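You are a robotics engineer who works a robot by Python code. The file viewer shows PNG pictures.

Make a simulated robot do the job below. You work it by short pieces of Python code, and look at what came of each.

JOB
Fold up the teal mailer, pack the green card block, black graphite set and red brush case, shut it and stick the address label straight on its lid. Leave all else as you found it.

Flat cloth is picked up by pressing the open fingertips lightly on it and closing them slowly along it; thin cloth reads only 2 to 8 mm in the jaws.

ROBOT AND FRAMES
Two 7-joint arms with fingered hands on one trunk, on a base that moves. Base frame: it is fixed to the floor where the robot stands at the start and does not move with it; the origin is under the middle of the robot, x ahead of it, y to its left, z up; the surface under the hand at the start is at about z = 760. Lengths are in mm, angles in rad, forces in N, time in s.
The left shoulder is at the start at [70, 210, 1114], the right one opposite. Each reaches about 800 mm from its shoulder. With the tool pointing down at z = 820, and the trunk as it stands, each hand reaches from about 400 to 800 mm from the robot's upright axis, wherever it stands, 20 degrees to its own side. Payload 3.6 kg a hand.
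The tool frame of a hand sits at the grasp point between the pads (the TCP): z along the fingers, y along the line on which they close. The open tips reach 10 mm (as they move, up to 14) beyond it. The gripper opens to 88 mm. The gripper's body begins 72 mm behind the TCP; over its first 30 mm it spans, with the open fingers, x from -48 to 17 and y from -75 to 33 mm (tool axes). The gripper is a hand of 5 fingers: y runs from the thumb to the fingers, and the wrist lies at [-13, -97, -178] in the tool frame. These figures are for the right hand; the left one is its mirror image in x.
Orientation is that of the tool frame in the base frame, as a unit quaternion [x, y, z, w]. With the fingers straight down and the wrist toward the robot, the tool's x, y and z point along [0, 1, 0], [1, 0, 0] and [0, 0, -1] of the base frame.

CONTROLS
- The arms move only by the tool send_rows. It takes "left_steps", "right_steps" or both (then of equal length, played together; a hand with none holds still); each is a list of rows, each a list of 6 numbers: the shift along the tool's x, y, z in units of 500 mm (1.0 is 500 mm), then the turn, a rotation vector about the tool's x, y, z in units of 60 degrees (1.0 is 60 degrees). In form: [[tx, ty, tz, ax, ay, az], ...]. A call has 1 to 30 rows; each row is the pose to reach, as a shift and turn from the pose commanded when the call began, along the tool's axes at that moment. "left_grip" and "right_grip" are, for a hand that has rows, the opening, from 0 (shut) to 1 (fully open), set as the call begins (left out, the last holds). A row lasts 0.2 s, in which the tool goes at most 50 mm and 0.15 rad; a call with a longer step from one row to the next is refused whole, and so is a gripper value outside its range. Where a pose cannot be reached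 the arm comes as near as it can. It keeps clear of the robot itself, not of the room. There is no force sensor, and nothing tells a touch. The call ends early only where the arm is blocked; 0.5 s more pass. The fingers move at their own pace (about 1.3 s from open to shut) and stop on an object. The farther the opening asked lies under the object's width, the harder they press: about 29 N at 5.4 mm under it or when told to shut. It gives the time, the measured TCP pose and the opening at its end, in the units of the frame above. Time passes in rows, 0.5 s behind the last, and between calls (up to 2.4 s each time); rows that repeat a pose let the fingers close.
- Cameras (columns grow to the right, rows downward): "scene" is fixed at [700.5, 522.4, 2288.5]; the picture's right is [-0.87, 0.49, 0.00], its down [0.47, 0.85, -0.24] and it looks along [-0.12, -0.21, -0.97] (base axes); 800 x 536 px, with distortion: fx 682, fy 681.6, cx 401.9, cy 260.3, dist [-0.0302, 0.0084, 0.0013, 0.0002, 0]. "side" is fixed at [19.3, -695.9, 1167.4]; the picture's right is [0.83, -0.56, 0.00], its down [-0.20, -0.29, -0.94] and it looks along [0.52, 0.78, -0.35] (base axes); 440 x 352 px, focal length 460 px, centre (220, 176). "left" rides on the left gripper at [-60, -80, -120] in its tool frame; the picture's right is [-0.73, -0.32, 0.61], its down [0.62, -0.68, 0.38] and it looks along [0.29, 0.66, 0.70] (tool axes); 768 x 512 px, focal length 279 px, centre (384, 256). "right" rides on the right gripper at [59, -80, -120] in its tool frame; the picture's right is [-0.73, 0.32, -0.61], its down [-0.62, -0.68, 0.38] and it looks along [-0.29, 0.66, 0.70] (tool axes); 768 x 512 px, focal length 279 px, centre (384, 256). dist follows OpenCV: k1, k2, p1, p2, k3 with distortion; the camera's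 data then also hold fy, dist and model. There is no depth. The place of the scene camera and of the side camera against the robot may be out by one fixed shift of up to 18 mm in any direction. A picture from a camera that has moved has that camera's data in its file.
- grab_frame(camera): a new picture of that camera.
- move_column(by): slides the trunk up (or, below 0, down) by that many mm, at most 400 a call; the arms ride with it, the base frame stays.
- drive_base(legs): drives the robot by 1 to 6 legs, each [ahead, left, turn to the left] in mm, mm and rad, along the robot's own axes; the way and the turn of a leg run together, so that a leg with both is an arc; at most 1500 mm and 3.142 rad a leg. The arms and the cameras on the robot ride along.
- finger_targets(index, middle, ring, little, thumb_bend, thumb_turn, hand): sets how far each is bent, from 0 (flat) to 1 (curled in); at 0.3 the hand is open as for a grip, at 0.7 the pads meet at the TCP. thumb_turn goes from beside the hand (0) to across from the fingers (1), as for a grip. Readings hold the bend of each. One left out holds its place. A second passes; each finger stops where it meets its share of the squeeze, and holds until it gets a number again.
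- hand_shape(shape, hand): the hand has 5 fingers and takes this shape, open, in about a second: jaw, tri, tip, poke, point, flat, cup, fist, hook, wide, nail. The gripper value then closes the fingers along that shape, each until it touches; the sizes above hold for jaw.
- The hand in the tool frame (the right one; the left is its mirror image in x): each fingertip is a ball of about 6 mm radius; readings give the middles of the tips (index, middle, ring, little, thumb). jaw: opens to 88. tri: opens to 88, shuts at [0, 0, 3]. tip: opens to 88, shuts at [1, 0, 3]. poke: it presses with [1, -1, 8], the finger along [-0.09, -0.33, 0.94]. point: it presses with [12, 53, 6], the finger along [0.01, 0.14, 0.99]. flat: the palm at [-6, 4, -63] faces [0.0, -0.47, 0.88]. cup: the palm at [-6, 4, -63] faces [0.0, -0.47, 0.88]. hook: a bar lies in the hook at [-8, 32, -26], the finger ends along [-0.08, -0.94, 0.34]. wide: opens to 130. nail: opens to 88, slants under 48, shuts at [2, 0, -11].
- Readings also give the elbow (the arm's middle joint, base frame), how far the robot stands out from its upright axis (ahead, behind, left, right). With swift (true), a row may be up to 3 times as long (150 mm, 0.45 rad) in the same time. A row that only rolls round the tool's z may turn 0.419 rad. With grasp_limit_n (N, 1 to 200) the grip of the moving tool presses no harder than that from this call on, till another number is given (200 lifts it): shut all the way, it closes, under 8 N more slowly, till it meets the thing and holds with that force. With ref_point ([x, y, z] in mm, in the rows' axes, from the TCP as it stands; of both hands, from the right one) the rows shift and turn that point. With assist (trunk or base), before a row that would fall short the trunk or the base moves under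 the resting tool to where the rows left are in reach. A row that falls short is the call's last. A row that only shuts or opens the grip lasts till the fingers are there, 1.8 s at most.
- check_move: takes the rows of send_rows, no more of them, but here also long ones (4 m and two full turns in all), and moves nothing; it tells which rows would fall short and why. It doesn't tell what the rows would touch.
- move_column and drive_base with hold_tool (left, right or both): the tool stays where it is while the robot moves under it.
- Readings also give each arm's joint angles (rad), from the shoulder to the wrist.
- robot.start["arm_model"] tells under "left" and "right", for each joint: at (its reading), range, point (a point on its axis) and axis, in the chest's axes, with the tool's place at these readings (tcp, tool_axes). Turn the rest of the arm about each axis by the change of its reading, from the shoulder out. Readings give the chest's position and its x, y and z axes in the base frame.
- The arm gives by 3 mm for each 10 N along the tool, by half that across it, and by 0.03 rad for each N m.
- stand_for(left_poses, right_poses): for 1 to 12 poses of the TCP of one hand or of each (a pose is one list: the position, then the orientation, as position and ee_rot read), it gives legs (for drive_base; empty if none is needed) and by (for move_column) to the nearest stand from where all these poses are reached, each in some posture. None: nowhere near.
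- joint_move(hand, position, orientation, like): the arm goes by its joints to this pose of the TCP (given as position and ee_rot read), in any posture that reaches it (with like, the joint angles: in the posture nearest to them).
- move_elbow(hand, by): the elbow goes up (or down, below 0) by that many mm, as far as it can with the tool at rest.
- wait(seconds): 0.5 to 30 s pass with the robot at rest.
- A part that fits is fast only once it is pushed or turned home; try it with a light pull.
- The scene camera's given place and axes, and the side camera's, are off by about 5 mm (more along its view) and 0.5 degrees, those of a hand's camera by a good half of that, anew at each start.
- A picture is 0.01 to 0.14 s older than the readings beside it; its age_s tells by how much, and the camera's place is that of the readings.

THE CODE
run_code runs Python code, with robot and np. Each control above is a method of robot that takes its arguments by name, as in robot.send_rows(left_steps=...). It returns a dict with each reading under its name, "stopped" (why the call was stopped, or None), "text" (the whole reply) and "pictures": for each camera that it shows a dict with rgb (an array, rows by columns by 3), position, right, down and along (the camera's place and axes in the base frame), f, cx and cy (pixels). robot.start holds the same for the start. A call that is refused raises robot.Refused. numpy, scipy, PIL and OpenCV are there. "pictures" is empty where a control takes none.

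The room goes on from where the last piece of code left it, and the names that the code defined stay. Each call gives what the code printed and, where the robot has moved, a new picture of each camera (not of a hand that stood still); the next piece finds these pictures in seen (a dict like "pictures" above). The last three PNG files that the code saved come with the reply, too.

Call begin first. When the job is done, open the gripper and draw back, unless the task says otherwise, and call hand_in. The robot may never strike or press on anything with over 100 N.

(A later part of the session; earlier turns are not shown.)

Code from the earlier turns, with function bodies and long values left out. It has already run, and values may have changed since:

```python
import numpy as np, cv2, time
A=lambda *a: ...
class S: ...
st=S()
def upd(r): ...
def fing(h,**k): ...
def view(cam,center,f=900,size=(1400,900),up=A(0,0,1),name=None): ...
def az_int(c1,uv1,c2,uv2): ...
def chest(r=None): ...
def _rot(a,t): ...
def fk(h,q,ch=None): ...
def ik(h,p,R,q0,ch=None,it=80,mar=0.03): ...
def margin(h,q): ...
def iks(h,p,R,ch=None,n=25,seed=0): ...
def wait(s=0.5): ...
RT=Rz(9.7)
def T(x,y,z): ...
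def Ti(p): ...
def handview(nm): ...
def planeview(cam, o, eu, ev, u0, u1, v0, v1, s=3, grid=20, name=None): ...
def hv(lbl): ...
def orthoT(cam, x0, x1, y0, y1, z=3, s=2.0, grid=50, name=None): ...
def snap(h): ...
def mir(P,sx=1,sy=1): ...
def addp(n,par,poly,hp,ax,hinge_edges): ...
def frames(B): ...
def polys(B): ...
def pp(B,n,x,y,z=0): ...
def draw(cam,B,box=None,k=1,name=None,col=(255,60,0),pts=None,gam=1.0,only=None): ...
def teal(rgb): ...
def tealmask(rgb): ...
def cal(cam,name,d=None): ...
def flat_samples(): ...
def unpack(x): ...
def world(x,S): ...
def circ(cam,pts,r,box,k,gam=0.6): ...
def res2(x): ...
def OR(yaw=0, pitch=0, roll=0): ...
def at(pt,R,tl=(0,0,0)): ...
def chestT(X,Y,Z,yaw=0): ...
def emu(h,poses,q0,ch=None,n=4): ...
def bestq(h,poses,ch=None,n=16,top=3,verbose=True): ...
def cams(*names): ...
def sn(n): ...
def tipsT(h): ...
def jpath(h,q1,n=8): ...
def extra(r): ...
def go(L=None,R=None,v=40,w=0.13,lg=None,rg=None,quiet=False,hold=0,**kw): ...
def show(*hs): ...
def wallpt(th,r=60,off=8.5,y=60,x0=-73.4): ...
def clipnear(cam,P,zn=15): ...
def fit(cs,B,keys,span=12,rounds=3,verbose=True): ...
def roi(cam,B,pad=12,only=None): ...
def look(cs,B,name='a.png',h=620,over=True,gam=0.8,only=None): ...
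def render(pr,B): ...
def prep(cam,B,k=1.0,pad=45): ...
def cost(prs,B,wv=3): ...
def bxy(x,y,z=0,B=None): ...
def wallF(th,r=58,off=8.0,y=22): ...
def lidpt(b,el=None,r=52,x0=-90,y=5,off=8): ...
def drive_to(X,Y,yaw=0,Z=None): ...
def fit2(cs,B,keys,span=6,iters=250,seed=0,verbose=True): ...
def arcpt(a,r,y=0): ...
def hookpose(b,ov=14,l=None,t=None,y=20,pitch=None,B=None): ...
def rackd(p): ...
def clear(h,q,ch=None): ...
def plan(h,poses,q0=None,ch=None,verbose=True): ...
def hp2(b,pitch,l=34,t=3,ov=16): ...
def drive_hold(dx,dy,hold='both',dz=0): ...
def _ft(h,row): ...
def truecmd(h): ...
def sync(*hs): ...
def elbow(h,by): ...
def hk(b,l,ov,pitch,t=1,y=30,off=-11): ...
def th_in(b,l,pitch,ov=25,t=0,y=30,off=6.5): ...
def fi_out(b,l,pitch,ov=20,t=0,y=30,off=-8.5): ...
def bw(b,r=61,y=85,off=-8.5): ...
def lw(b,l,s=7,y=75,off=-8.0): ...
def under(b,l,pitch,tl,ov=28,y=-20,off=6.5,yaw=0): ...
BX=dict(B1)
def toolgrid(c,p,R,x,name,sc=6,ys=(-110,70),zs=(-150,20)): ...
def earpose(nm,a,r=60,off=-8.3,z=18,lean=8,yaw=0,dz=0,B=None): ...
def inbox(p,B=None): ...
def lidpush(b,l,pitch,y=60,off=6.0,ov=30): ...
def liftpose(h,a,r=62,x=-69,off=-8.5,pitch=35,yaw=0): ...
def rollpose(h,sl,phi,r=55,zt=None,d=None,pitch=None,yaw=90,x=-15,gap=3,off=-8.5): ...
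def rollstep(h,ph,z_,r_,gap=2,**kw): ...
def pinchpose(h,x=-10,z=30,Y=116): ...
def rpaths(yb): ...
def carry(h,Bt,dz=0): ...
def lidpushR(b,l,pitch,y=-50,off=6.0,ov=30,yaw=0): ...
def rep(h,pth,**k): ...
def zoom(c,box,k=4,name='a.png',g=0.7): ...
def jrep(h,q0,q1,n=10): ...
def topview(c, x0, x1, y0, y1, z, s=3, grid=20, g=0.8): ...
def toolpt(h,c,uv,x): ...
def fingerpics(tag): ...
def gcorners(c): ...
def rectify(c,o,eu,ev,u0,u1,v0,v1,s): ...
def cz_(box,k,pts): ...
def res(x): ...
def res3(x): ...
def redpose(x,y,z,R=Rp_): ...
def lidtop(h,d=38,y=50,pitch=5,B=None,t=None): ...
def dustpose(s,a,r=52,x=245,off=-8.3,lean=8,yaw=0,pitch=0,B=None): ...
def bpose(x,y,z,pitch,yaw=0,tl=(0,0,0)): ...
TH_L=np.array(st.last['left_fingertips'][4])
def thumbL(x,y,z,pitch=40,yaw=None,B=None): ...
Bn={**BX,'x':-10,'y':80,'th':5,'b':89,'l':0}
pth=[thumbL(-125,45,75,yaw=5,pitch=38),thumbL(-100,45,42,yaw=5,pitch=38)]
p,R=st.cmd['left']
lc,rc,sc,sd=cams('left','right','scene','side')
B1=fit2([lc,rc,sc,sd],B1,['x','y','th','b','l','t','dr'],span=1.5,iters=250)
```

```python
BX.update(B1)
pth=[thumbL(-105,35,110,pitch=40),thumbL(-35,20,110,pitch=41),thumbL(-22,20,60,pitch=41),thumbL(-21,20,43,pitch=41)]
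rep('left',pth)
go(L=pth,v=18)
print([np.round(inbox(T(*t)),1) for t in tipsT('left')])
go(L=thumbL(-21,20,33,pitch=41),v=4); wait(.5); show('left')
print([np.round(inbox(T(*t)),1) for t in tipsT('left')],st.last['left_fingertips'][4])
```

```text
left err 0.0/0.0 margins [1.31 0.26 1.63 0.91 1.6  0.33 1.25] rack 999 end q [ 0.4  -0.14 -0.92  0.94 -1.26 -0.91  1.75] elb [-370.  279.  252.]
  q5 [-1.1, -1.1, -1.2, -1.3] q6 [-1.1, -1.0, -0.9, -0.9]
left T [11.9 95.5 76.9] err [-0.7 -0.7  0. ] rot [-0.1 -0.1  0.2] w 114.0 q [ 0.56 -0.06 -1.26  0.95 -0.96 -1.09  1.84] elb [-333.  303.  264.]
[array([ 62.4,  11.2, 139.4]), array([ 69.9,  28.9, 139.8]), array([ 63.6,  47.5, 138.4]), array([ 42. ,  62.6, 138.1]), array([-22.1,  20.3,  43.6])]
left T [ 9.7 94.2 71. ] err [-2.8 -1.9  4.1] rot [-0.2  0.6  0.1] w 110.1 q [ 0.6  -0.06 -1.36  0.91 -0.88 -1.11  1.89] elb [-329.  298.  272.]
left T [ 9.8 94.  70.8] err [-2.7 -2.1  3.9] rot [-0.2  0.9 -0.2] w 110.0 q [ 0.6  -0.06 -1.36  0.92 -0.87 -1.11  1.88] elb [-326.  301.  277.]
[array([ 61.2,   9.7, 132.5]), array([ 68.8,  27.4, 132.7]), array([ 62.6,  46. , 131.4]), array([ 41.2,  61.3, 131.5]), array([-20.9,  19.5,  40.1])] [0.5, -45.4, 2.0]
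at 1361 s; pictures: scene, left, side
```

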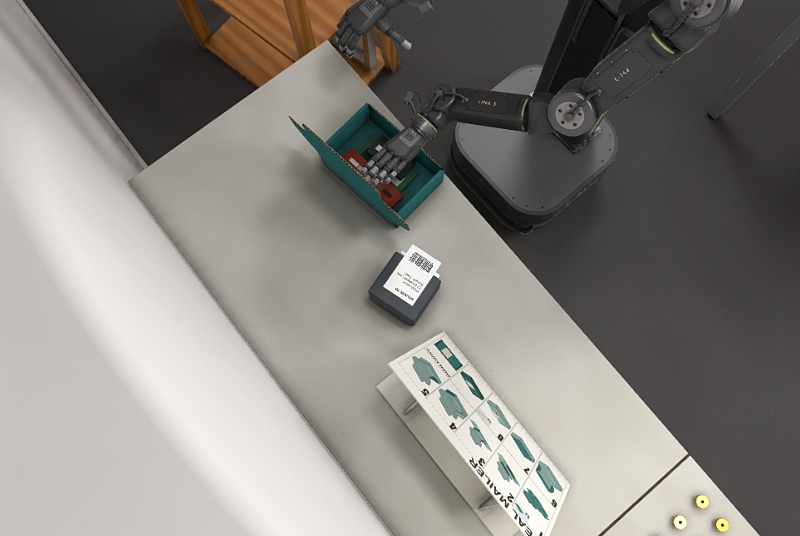

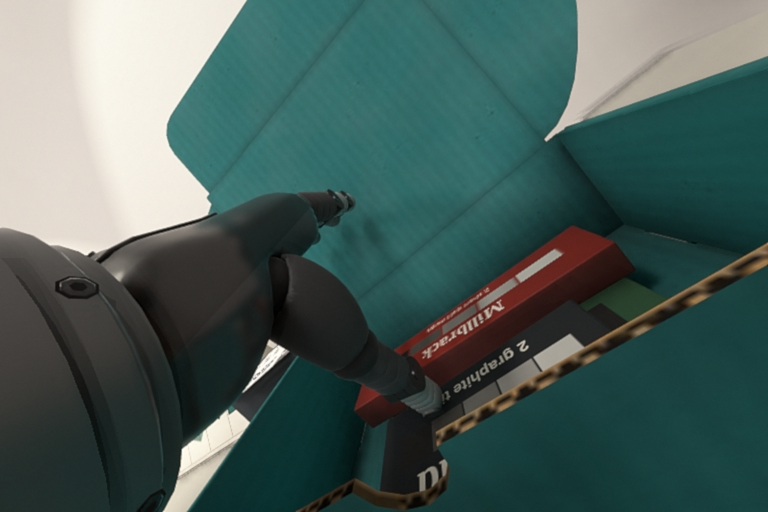

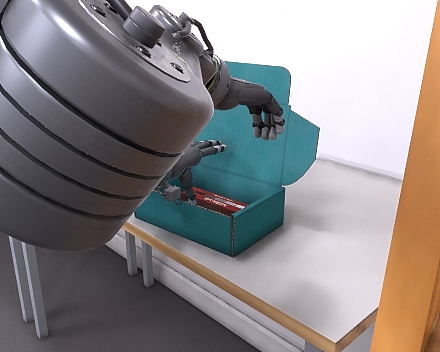

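```python
B0={**BX,'b':87,'l':-3.5}; Bh={**BX,'b':88,'l':4}
pre=[bpose(-20,-190,255,12),bpose(85,-190,250,0),dustpose(-1,-15,B=B0,r=47,lean=5)]
sw=[dustpose(-1,a,B=Bh,r=47,lean=5) for a in (5,20,35,48,60)]
o=rep('right',pre+sw+[dustpose(-1,a,B=Bh,r=47) for a in (90,130)])
if o[3]>45 and o[1]<2:
    go(R=pre,v=25,quiet=True); go(R=sw,v=10)
    lc,rc,sc,sd=cams('left','right','scene','side')
    B1=fit2([lc,rc,sc],{**Bh,'dr':50},['x','y','th','b','l','t','dr'],span=3,iters=300); 
    look([lc,rc],B1,'a.png',h=420)
```

```text
right err 0.1/0.0 margins [1.51 0.84 1.71 0.41 2.09 0.27 2.13] rack 37 end q [ 0.63  0.61 -0.81  1.64  0.49 -1.03  0.7 ] elb [-325. -234.  320.]
  rack [49, 37, 53, 79, 94, 112, 91, 85, 80, 77, 76, 78, 92]
  q5 [0.3, 0.6, 0.7, 0.8, 0.7, 0.7, 0.7, 0.7, 0.7, 0.7, 0.7, 0.7, 0.5] q6 [-1.0, -1.0, -1.1, -1.1, -1.1, -1.1, -1.1, -1.1, -1.1, -1.1, -1.1, -1.1, -1.0]
at 1361 s; pictures: none, as the robot has not moved
```

```python
pre=[bpose(20,-155,256,14),bpose(84,-165,250,0),dustpose(-1,-15,B=B0,r=47,lean=5)]
o=rep('right',pre+sw)
if o[3]>45 and o[1]<2:
    go(R=pre,v=25,quiet=True); go(R=sw,v=10)
    lc,rc,sc,sd=cams('left','right','scene','side')
    B1=fit2([lc,rc,sc],{**Bh,'dr':50},['x','y','th','b','l','t','dr'],span=3,iters=300); 
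    look([lc,rc],B1,'a.png',h=420)
```

```text
right err 0.0/0.0 margins [1.47 0.84 1.72 0.39 2.13 0.24 2.08] rack 53 end q [ 0.72  0.65 -0.78  1.5   0.7  -1.11  0.51] elb [-312. -244.  341.]
  rack [58, 53, 60, 87, 113, 92, 86, 81, 78, 77]
  q5 [0.2, 0.4, 0.5, 0.7, 0.7, 0.7, 0.7, 0.7, 0.7, 0.7] q6 [-1.1, -1.1, -1.1, -1.2, -1.1, -1.1, -1.1, -1.1, -1.1, -1.1]
right T [ 31.  -71.7 174.4] err [ 0.3 -2.3  0.3] rot [ 0.1  0.1 -0.2] w 119.5 q [ 0.69  0.64 -0.74  1.51  0.69 -1.12  0.49] elb [-311. -240.  336.]
{'x': -0.3, 'y': 73.1, 'th': 7.7, 'b': 87.0, 'l': 7.4, 't': -2.1, 'dr': 51.8} 4123
at 1369 s; pictures: scene, right, side, a.png
```

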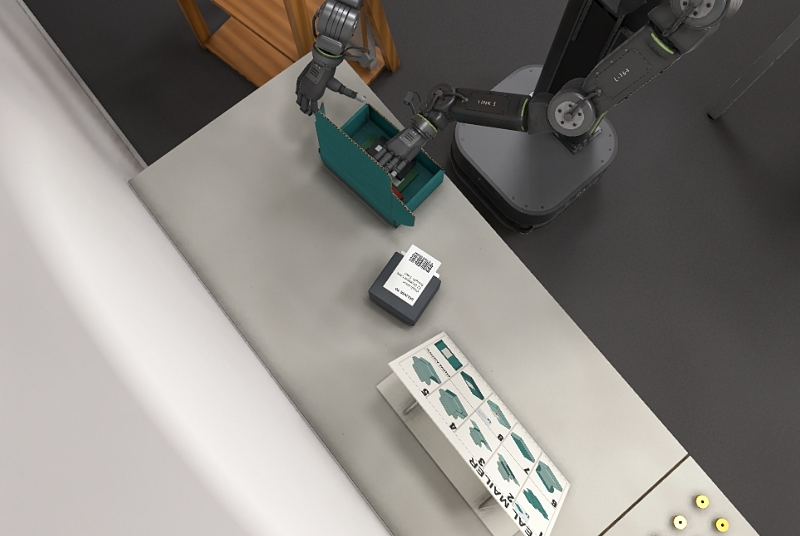

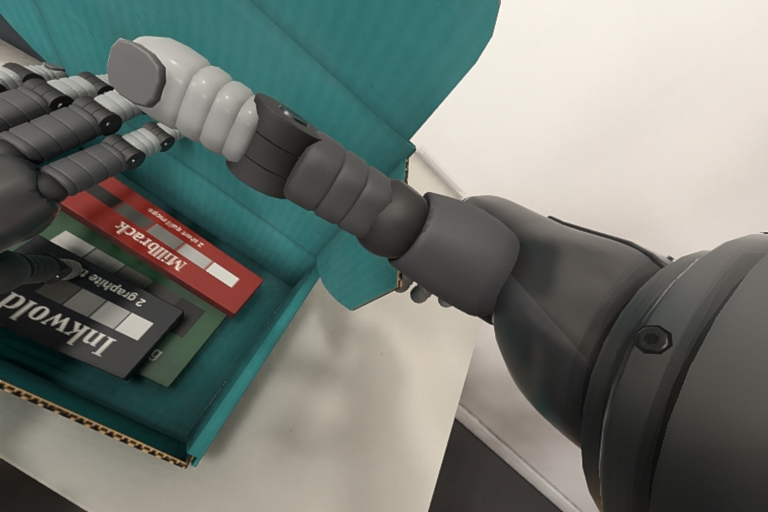

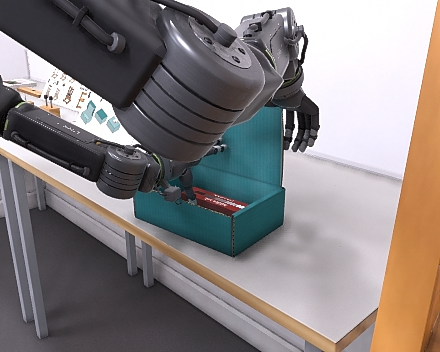

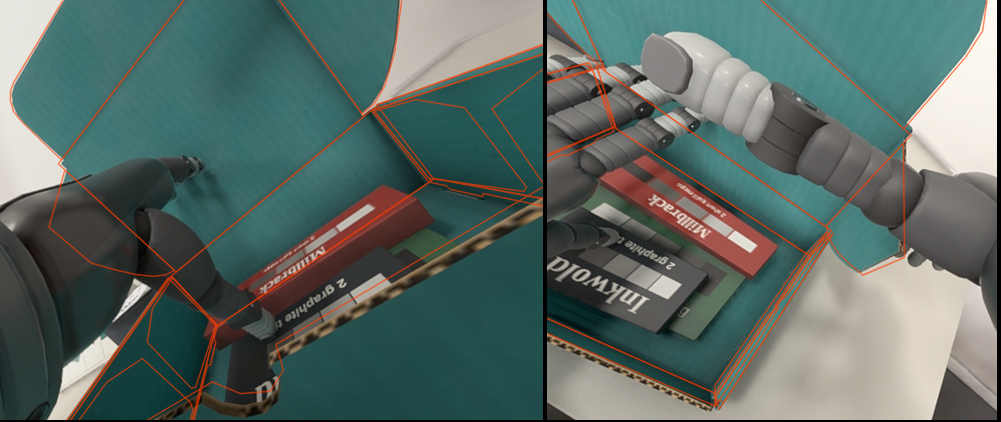

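```python
def inpanel(B,n,p):
    o=pp(B,n,0,0,0); ex=pp(B,n,1,0,0)-o; ey=pp(B,n,0,1,0)-o; ez=pp(B,n,0,0,1)-o
    return np.round(np.array([ex,ey,ez])@(p-o),1)
print([inpanel(B1,'dr',T(*t)) for t in tipsT('right')[:2]])
Bh={**BX,'b':87,'l':5}
go(R=[dustpose(-1,a,B=Bh,r=47,lean=8) for a in (72,84,95,105)],v=10)
lc,rc,sc,sd=cams('left','right','scene','side')
B1=fit2([lc,rc,sc],{**Bh,'dr':98,'l':0},['x','y','th','b','l','t','dr'],span=3,iters=300); 
look([lc,rc],B1,'a.png',h=420); print([inpanel(B1,'dr',T(*t)) for t in tipsT('right')[:2]])
```

```text
[array([ 247.9, -156.4,   -5.4]), array([ 247.7, -165.4,  -15.5])]
right T [ 16.8 -37.4 172.1] err [ 0.5 -1.1  1. ] rot [-0.1 -0.1 -0.3] w 118.3 q [ 0.6   0.63 -0.73  1.64  0.59 -1.07  0.61] elb [-331. -239.  318.]
{'x': 0.6, 'y': 73.4, 'th': 7.6, 'b': 88.0, 'l': 3.0, 't': 2.8, 'dr': 105.1} 4509
[array([ 247.3, -156.4,   -9.7]), array([ 245.2, -153.9,  -22.7])]
at 1370 s; pictures: scene, right, side, a.png
```

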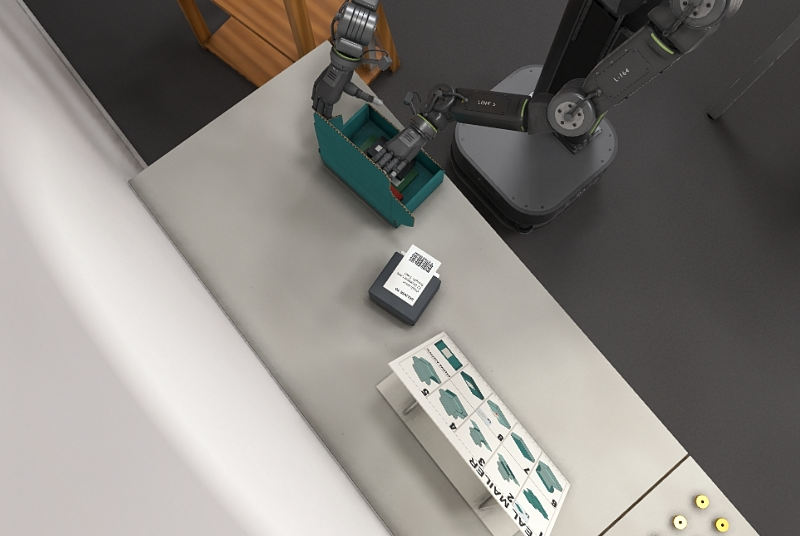

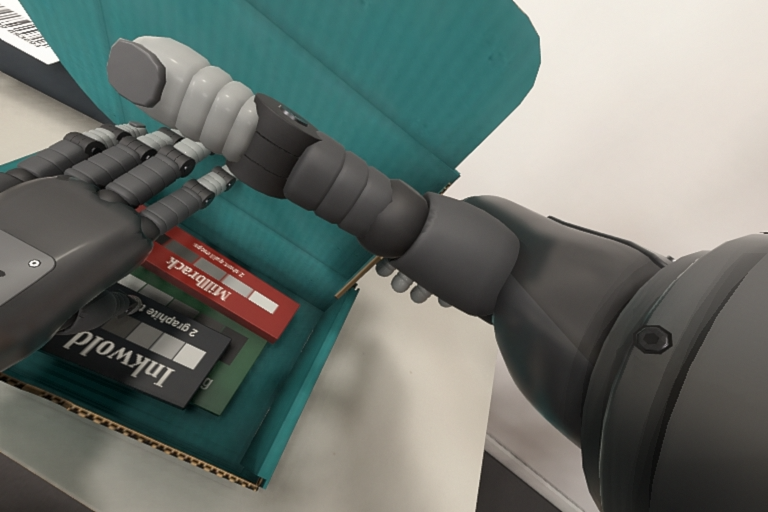

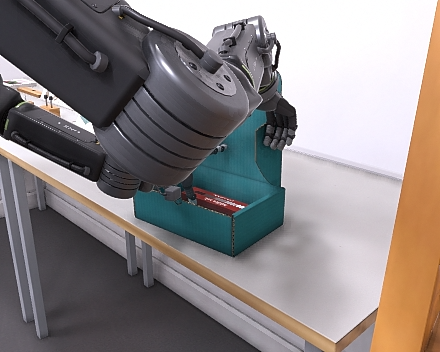

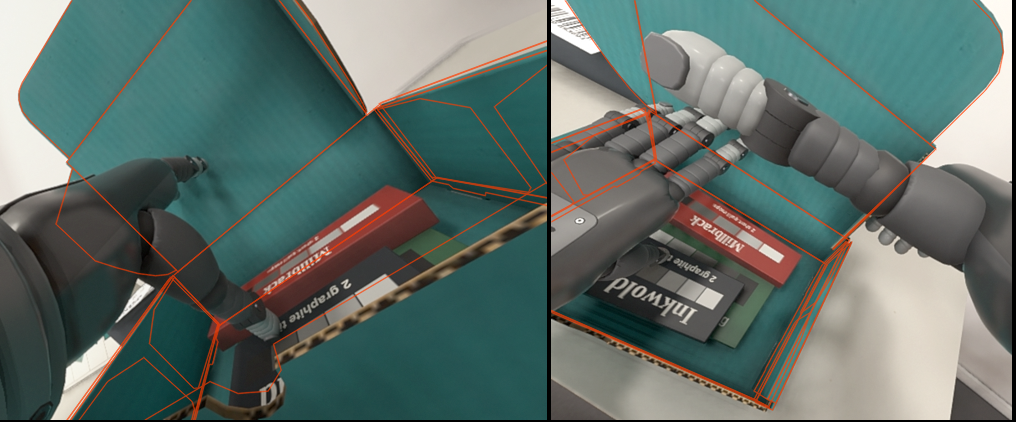

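```python
Bh={**BX,'b':87,'l':4}
go(R=[dustpose(-1,a,B=Bh,r=48,lean=8) for a in (115,124,131)],v=8)
lc,rc,sc,sd=cams('left','right','scene','side')
B1=fit2([lc,rc,sc],{**Bh,'dr':128,'l':-2},['b','l','t','dr'],span=3,iters=250); 
look([lc,rc],B1,'a.png',h=420); print([inpanel(B1,'dr',T(*t)) for t in tipsT('right')[:2]])
go(R=[dustpose(-1,a,B={**BX,'b':87,'l':0},r=48,lean=8) for a in (120,100,85,65)],v=10)
lc,rc,sc,sd=cams('left','right','scene','side')
B2=fit2([lc,rc,sc],{**Bh,'dr':90,'l':-3},['b','l','t','dr'],span=3,iters=250); 
look([lc,rc],B2,'b.png',h=420)
```

```text
right T [ 21.  -15.5 169.7] err [ 0.  -1.2 -1. ] rot [ 0.2 -0.1 -0.1] w 117.6 q [ 0.6   0.58 -0.74  1.64  0.48 -1.05  0.66] elb [-325. -222.  310.]
{'b': 85.4, 'l': 1.0, 't': -5.2, 'dr': 127.8} 5026
[array([ 242.5, -165.4,  -12.4]), array([ 240.9, -156.3,  -22.7])]
right T [ 36.1 -65.5 177.5] err [-0.4  0.6  0. ] rot [-0.1  0.1 -0.1] w 117.4 q [ 0.7   0.62 -0.72  1.48  0.74 -1.13  0.46] elb [-310. -237.  339.]
{'b': 87.0, 'l': -2.4, 't': -4.5, 'dr': 85.4} 4554
at 1373 s; pictures: scene, right, side, a.png, b.png
```

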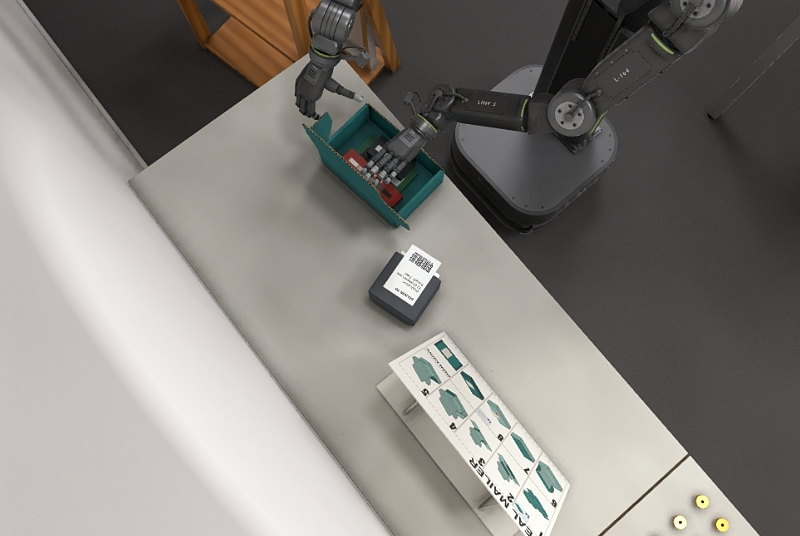

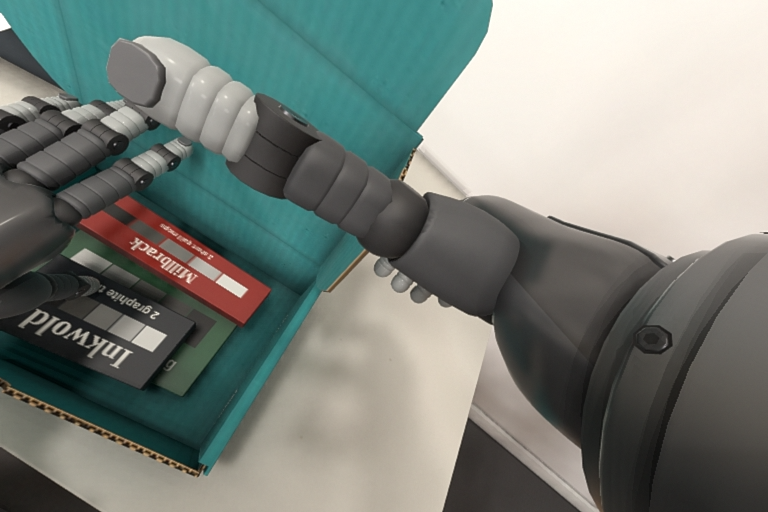

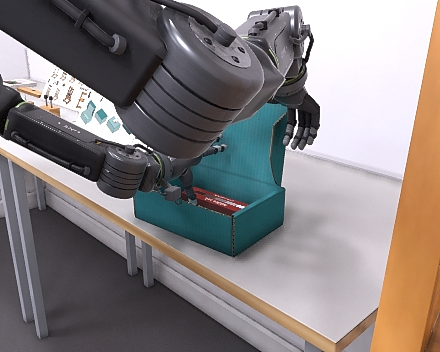

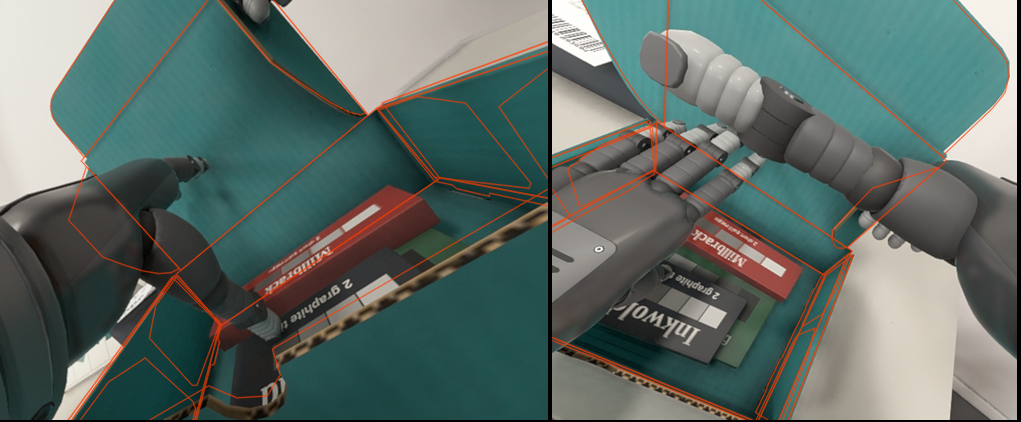

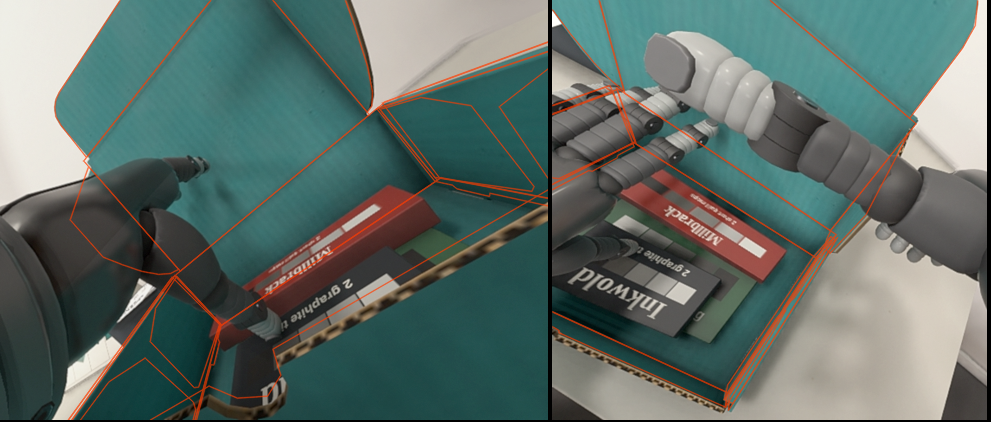

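```python
Bh={**BX,'b':87,'l':0}; Bh2={**BX,'b':86,'l':0}
go(R=[dustpose(-1,a,B=Bh,r=46,lean=8) for a in (85,105,120)]+[dustpose(-1,a,B=Bh2,r=46,lean=4) for a in (130,137)],v=8); wait(1)
lc,rc,sc,sd=cams('left','right','scene','side')
B1=fit2([lc,rc,sc],{**Bh,'dr':135,'l':-4},['b','l','t','dr'],span=3,iters=250); 
look([lc,rc],B1,'a.png',h=420); print([inpanel(B1,'dr',T(*t)) for t in tipsT('right')[:2]])
go(R=[dustpose(-1,a,B={**BX,'b':87,'l':-2},r=48,lean=8) for a in (120,100,85,60)],v=10)
lc,rc,sc,sd=cams('left','right','scene','side')
B2=fit2([lc,rc,sc],{**Bh,'dr':90,'l':-3},['b','l','t','dr'],span=3,iters=250); 
look([lc,rc],B2,'b.png',h=420)
```

```text
right T [ 34.9  -8.8 175.7] err [0.5 0.8 0.5] rot [ 0.2  0.3 -0.3] w 117.7 q [ 0.69  0.54 -0.8   1.57  0.48 -1.13  0.64] elb [-304. -208.  320.]
{'b': 86.1, 'l': -5.4, 't': -3.3, 'dr': 139.1} 5600
[array([ 244.5, -163. ,  -14.7]), array([ 243.1, -151. ,  -23.6])]
right T [ 42.  -68.8 179.4] err [-0.9 -0.1  0.7] rot [ 0.2 -0.1  0.3] w 117.4 q [ 0.73  0.62 -0.73  1.45  0.77 -1.12  0.44] elb [-304. -234.  341.]
{'b': 86.9, 'l': -1.4, 't': -8.8, 'dr': 97.1} 4721
at 1379 s; pictures: scene, right, side, a.png, b.png
```

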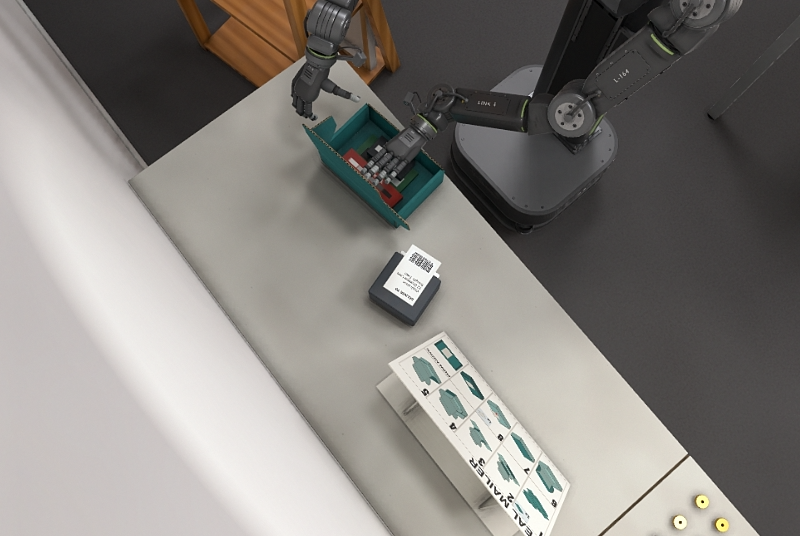

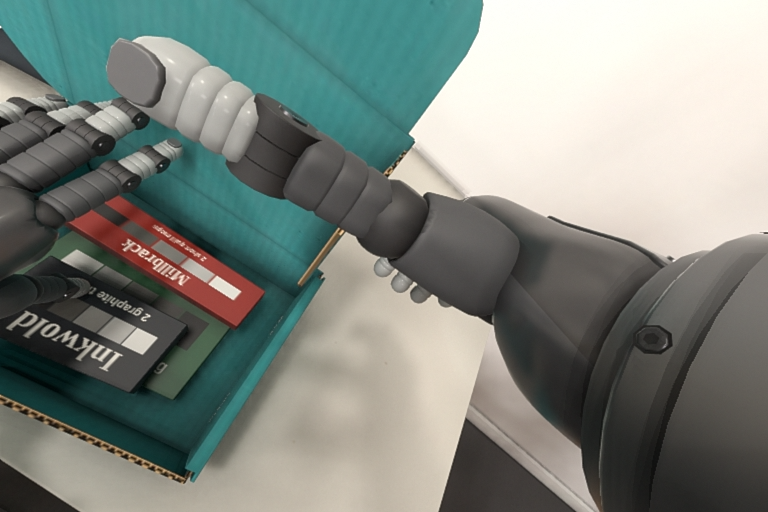

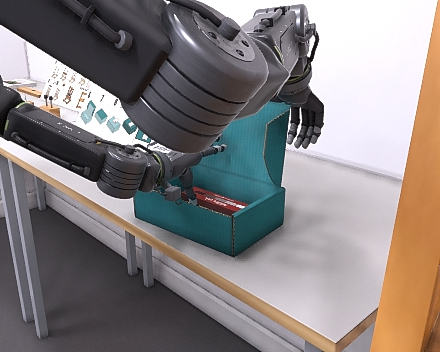

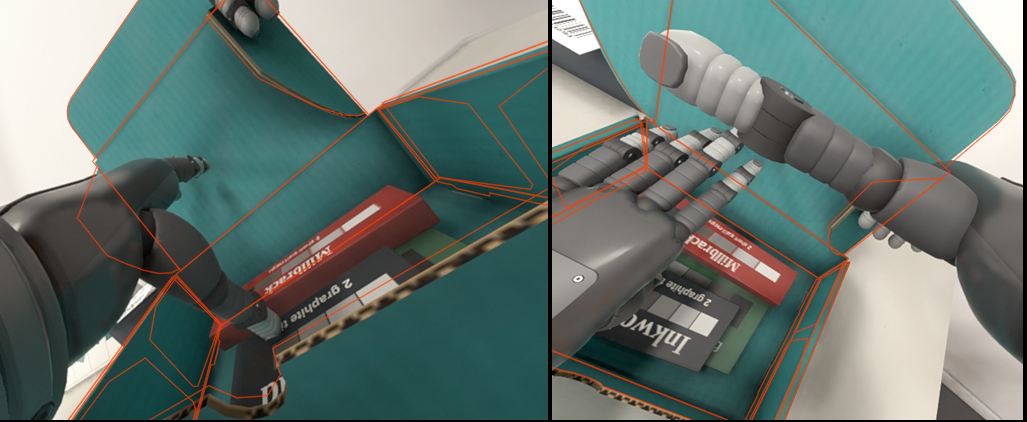

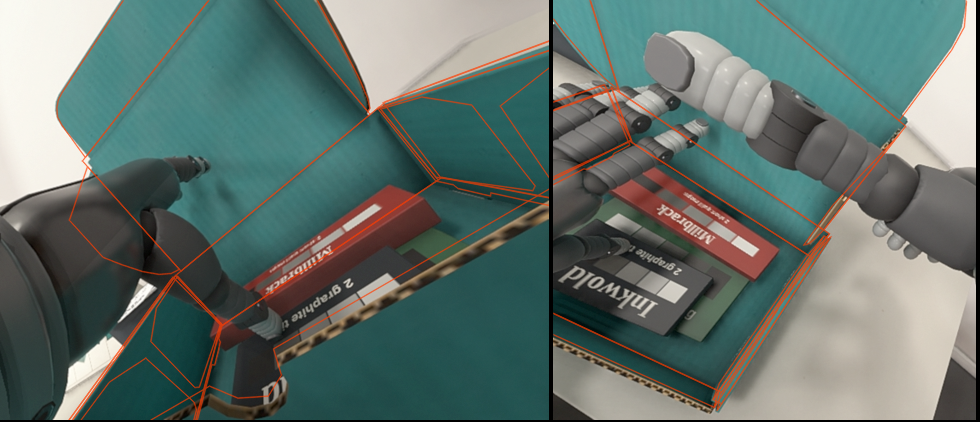

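```python
BX.update({'b':87,'l':-2.5,'t':-3,'dr':96,'x':0,'y':73.4,'th':7.5})
pr=[bpose(20,-146,256,5),bpose(-60,-110,256,20),bpose(-170,-70,220,35)]
o=rep('right',pr)
pl=[thumbL(-24,20,60,pitch=41),thumbL(-45,25,115,pitch=41),bpose(-130,140,200,30)]
rep('left',pl)
if o[3]>45:
    go(R=pr[:2],v=25,quiet=True); go(L=pl,v=20,quiet=True); go(R=pr[2],v=25,quiet=True)
    go(rg=1.0,quiet=True); wait(1.0)
    fing('right',index=0.05,middle=0.05,ring=0.05,little=0.05)
    fing('left',index=.5,middle=.5,ring=.5,little=.5,thumb_bend=0,thumb_turn=0); wait(1.5)
    print(st.last['left_fingertips'],st.last['right_fingertips'])
    lc,rc,sc,sd=cams('left','right','scene','side')
    B1=fit2([lc,rc,sc],BX,['x','y','th','b','l','t','dr'],span=2,iters=300); 
    look([lc,rc],B1,'a.png',h=420)
```

```text
right err 0.0/0.0 margins [1.06 1.1  1.83 0.09 2.25 0.19 1.75] rack 56 end q [-0.09  0.88 -0.74  2.42 -0.6  -1.01  1.25] elb [-492. -303.  309.]
  rack [63, 56, 56, 68, 93, 127]
  q5 [0.6, 0.4, 0.2, -0.0, -0.3, -0.6] q6 [-1.2, -1.2, -1.1, -1.1, -1.1, -1.0]
left err 0.0/0.0 margins [1.26 0.39 1.22 0.32 2.01 0.01 1.19] rack 999 end q [ 0.11  0.37 -0.98  2.19 -0.75 -1.41  1.1 ] elb [-460.  431.  231.]
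  q5 [-0.9, -0.8, -0.7, -0.7, -0.7, -0.7] q6 [-1.2, -1.3, -1.4, -1.4, -1.4, -1.4]
[[-5.0, 28.0, 3.8], [9.5, 29.7, 4.7], [23.0, 28.1, -0.7], [35.9, 29.7, -9.9], [-90.2, -39.3, -75.0]] [[9.2, 76.4, -15.2], [-8.8, 84.0, -10.7], [-26.9, 77.4, -15.0], [-43.4, 61.7, -26.6], [0.9, -49.9, 1.3]]
{'x': 0.0, 'y': 73.5, 'th': 7.4, 'b': 85.7, 'l': -0.2, 't': -4.5, 'dr': 96.2} 1853
at 1393 s; pictures: scene, right, left, side, a.png
```

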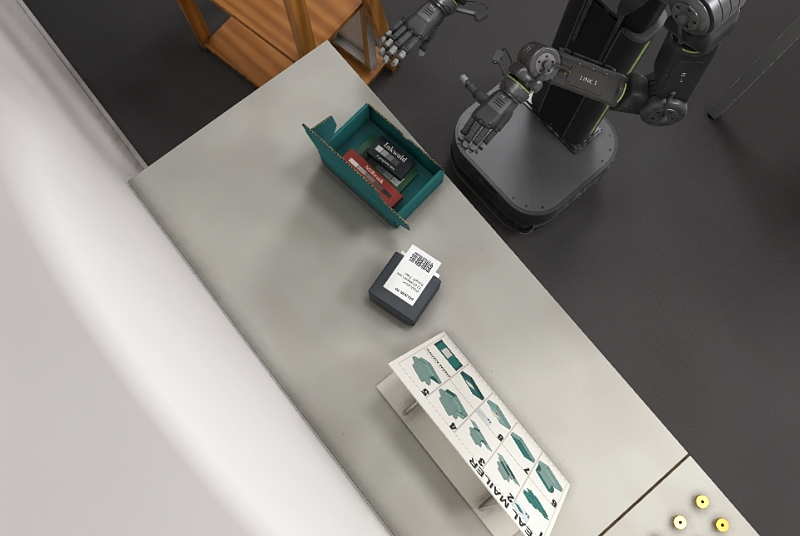

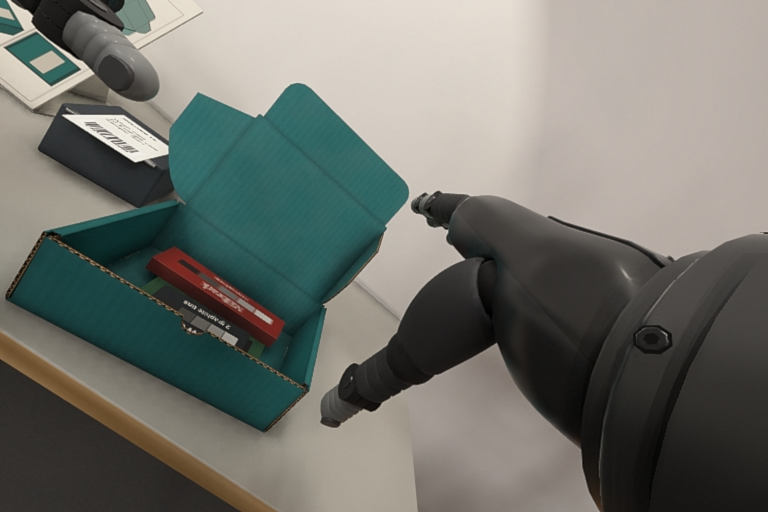

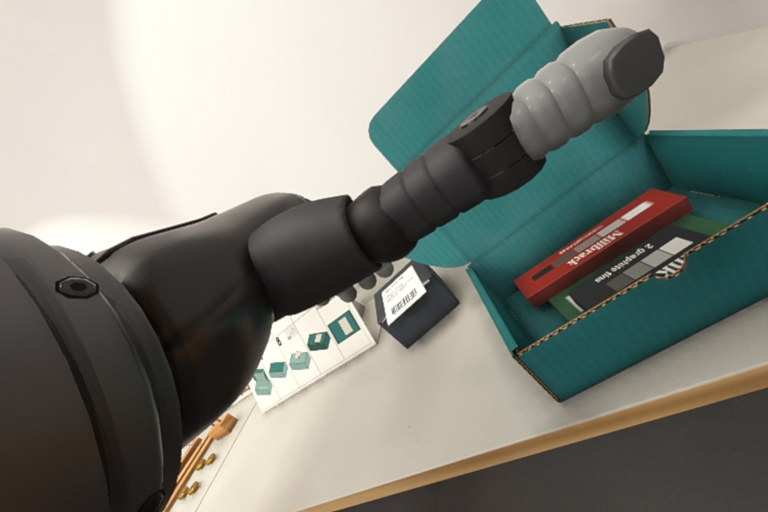

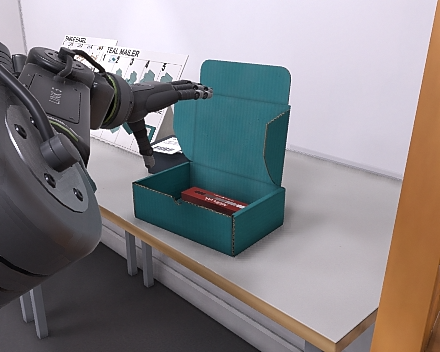

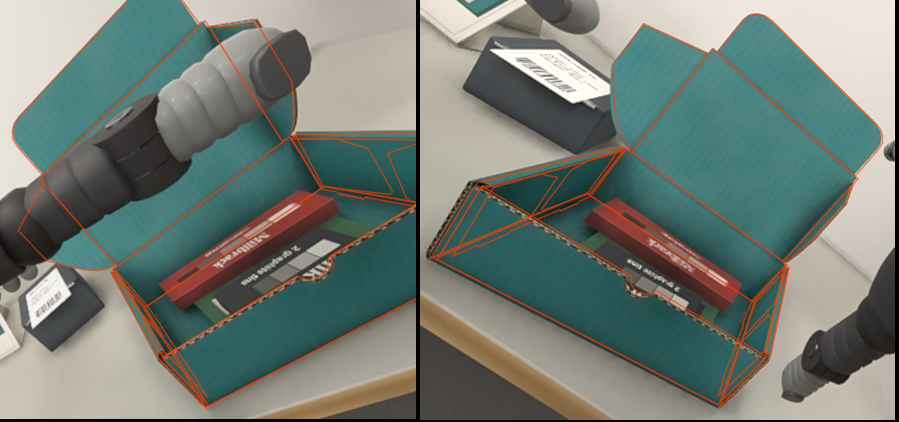

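```python
TH_R=np.array(st.last['right_fingertips'][4])
def thumbR(x,y,z,pitch=40,yaw=None,B=None): 
    B=B or BX; return at(A(*bxy(x,y,z,B)),OR(B['th'] if yaw is None else yaw,pitch),TH_R)
r=upd(robot.move_column(by=30.0)); wait(); sync()
elbow('left',80)
B0={**BX,'b':87,'l':-2.5}; Bh={**BX,'b':88,'l':4}
pre=[bpose(-60,170,256,25),bpose(20,170,256,14),bpose(84,165,250,0),dustpose(1,-15,B=B0,r=47,lean=5)]
sw=[dustpose(1,a,B=Bh,r=47,lean=5) for a in (5,20,35,48,60)]
rep('left',pre+sw+[dustpose(1,a,B=Bh,r=47) for a in (90,135)])
pr=[thumbR(-130,-30,130,pitch=41),thumbR(-35,-20,110,pitch=41),thumbR(-22,-20,60,pitch=41),thumbR(-21,-20,43,pitch=41)]
rep('right',pr);
```

```text
['left hand out of reach, approached as far as the arm can: row 1']
left T [-147.1  196.1  228.6] err [ 0.2  0.9 -0.8] rot [-0.  -0.1  0.2] w 118.1 q [ 0.02  0.31 -0.9   2.2  -0.79 -1.34  1.03] elb [-482.  414.  254.]
left err 0.1/0.0 margins [1.26 0.58 1.72 0.32 2.25 0.   1.99] rack 999 end q [ 0.56  0.18 -0.85  1.52 -0.03 -1.26  1.02] elb [-328.  378.  302.]
  q5 [-0.6, -0.4, -0.3, -0.1, 0.3, 0.2, 0.3, 0.3, 0.2, 0.2, 0.2, 0.1, -0.0] q6 [-1.4, -1.4, -1.4, -1.4, -1.4, -1.3, -1.3, -1.3, -1.3, -1.3, -1.3, -1.3, -1.3]
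right err 0.0/0.0 margins [1.08 0.63 1.78 0.25 1.5  0.5  1.14] rack 140 end q [ 0.27  0.23 -0.76  1.18 -1.36 -0.48  1.87] elb [-393. -128.  265.]
  rack [140, 153, 170, 171, 183, 210, 216]
  q5 [-0.7, -0.8, -0.9, -0.9, -0.9, -1.2, -1.4] q6 [-0.9, -0.8, -0.7, -0.7, -0.6, -0.5, -0.5]
at 1396 s; pictures: scene, right, left, side
```

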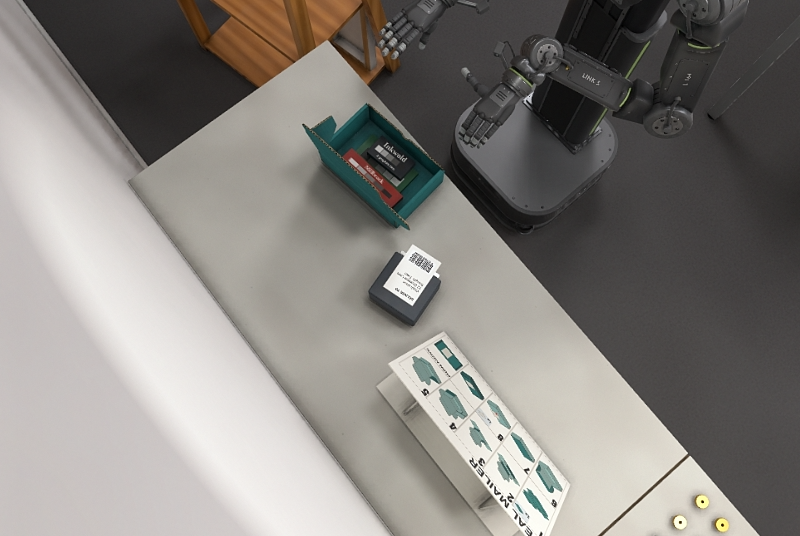

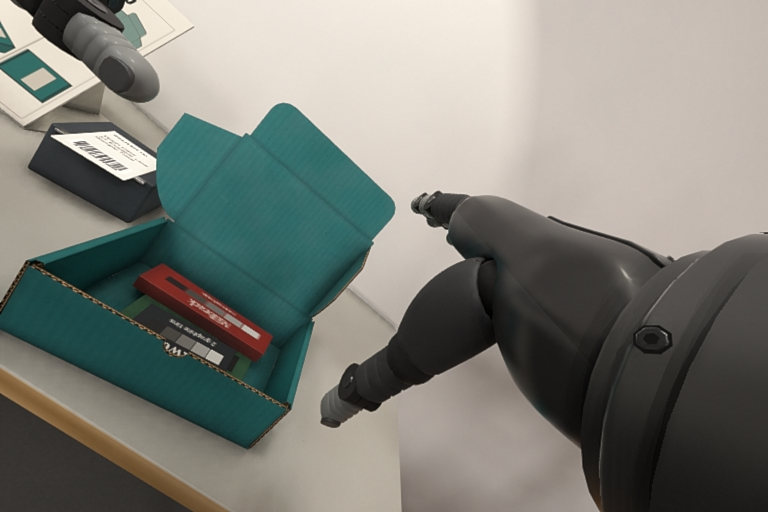

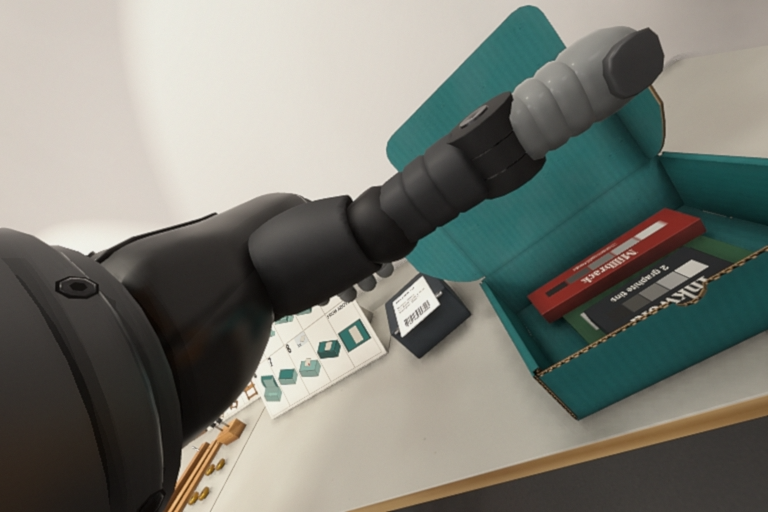

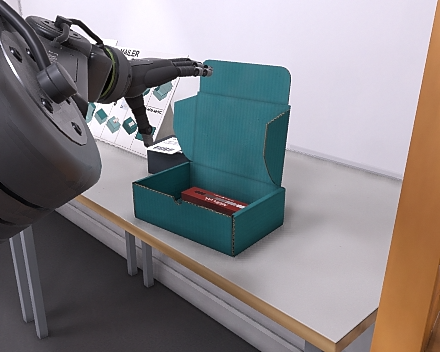

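```python
drive_to(-570,105,0,Z=592)
pre=[bpose(-60,170,258,28),bpose(20,170,256,18),bpose(80,165,250,5),dustpose(1,-15,B=B0,r=47,lean=3)]
sw=[dustpose(1,a,B=Bh,r=47,lean=5) for a in (5,20,35,48,60)]
ol=rep('left',pre+sw+[dustpose(1,a,B=Bh,r=47) for a in (90,135)])
o=rep('right',pr)
if o[3]>45 and o[1]<2 and ol[2][5]>0.03:
    go(L=pre[0],v=25,quiet=True)
    go(R=pr,v=18)
    go(R=thumbR(-21,-20,33,pitch=41),v=4); wait(.5); show('right')
    print([np.round(inbox(T(*t)),1) for t in tipsT('right')],st.last['right_fingertips'][4])
```

```text
[]
chest [-569.4   103.52  591.7 ] 1.071606548459478
left T [-146.2  168.2  270.9] err [-0.4  0.7  0.1] rot [-0.   0.1  0. ] w 118.1 q [ 0.02  0.31 -0.9   2.2  -0.79 -1.34  1.03] elb [-481.  389.  292.]
right T [-157.2  -45.5  292. ] err [ 0.2  1.3 -0.8] rot [0.1 0.  0.1] w 113.2 q [-0.11  0.88 -0.72  2.43 -0.59 -1.01  1.24] elb [-491. -327.  378.]
left err 0.1/0.0 margins [1.22 0.56 1.77 0.35 2.22 0.14 1.98] rack 999 end q [ 0.44  0.16 -0.72  1.46 -0.09 -1.12  0.91] elb [-356.  347.  325.]
  q5 [-0.6, -0.5, -0.3, -0.2, 0.1, 0.2, 0.2, 0.2, 0.2, 0.2, 0.1, 0.1, -0.1] q6 [-1.3, -1.2, -1.2, -1.2, -1.3, -1.1, -1.2, -1.2, -1.2, -1.2, -1.2, -1.2, -1.1]
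right err 0.0/0.0 margins [1.07 0.52 1.67 0.24 1.26 0.48 0.79] rack 128 end q [ 0.37  0.12 -0.89  0.87 -1.6  -0.56  2.21] elb [-368. -119.  312.]
  rack [127, 140, 156, 175, 178, 190, 210, 215]
  q5 [-0.7, -0.8, -0.9, -1.1, -1.1, -1.2, -1.5, -1.6] q6 [-0.9, -0.8, -0.8, -0.7, -0.6, -0.6, -0.5, -0.6]
right T [19.5 55.2 77. ] err [1.1 0.5 0.3] rot [ 0.1 -0.1 -0.1] w 113.2 q [ 0.38  0.14 -0.92  0.89 -1.57 -0.58  2.2 ] elb [-364. -120.  315.]
right T [17.6 55.1 72.8] err [-0.8  0.4  6.1] rot [0.2 0.5 0. ] w 110.2 q [ 0.39  0.12 -0.93  0.84 -1.59 -0.58  2.24] elb [-363. -118.  319.]
right T [17.9 55.  72.5] err [-0.5  0.2  5.8] rot [0.2 0.7 0.2] w 110.1 q [ 0.39  0.12 -0.92  0.84 -1.58 -0.57  2.23] elb [-363. -118.  319.]
[array([ 64.3, -11.7, 134.4]), array([ 72.5, -29.6, 134.9]), array([ 64.8, -47.7, 133.8]), array([ 45.3, -64.3, 132.5]), array([-18.9, -20.2,  40.3])] [0.3, -47.0, 2.4]
at 1407 s; pictures: scene, right, left, side
```

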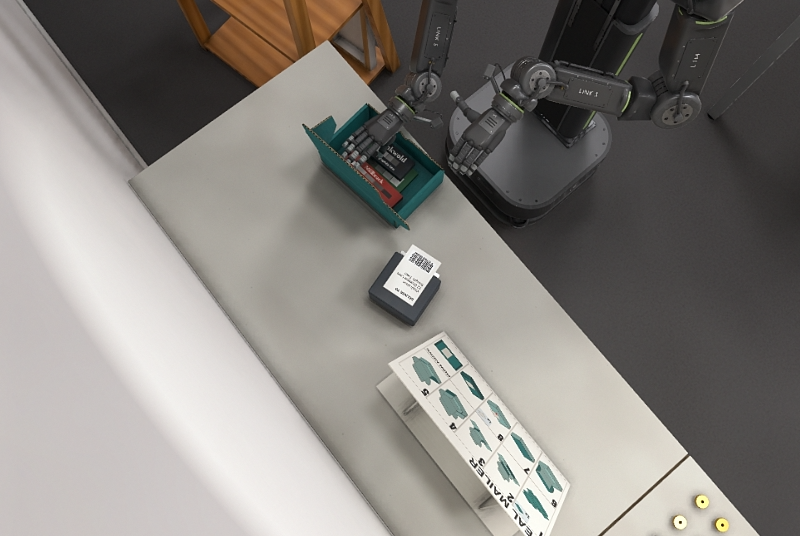

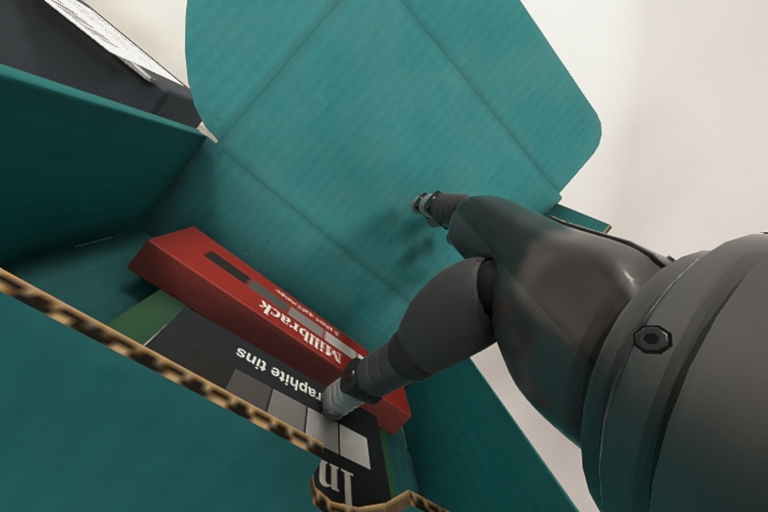

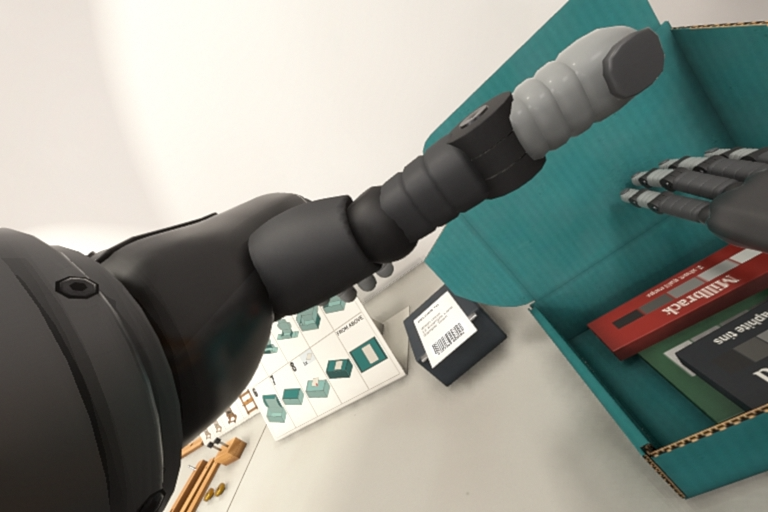

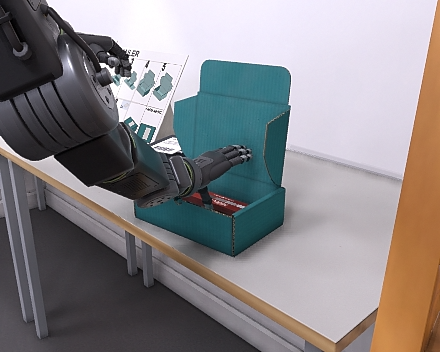

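```python
Bh={**BX,'b':87,'l':3}
go(L=pre[1:],v=25,quiet=True)
go(L=[dustpose(1,a,B=Bh,r=46,lean=5) for a in (5,20,35,48,60)]+[dustpose(1,a,B=Bh,r=46,lean=8) for a in (72,84,95,105)],v=10)
lc,rc,sc,sd=cams('left','right','scene','side')
B1=fit2([lc,rc,sc],{**Bh,'dl':103,'l':1},['x','y','th','b','l','t','dl'],span=3,iters=300); 
look([lc,rc],B1,'a.png',h=420); print([inpanel(B1,'dl',T(*t)) for t in tipsT('left')[:2]])
```

```text
left T [ -9.2 183.3 173. ] err [-1.5 -1.4  0.2] rot [-0.2 -0.1  0.2] w 117.0 q [ 0.43  0.22 -0.68  1.52  0.04 -1.15  0.87] elb [-360.  364.  325.]
{'x': 0.0, 'y': 73.6, 'th': 7.5, 'b': 85.5, 'l': 2.2, 't': -2.1, 'dl': 100.6} 3629
[array([246.5, 166.9,  -5.2]), array([243.6, 161. , -17.9])]
at 1415 s; pictures: scene, left, side, a.png
```

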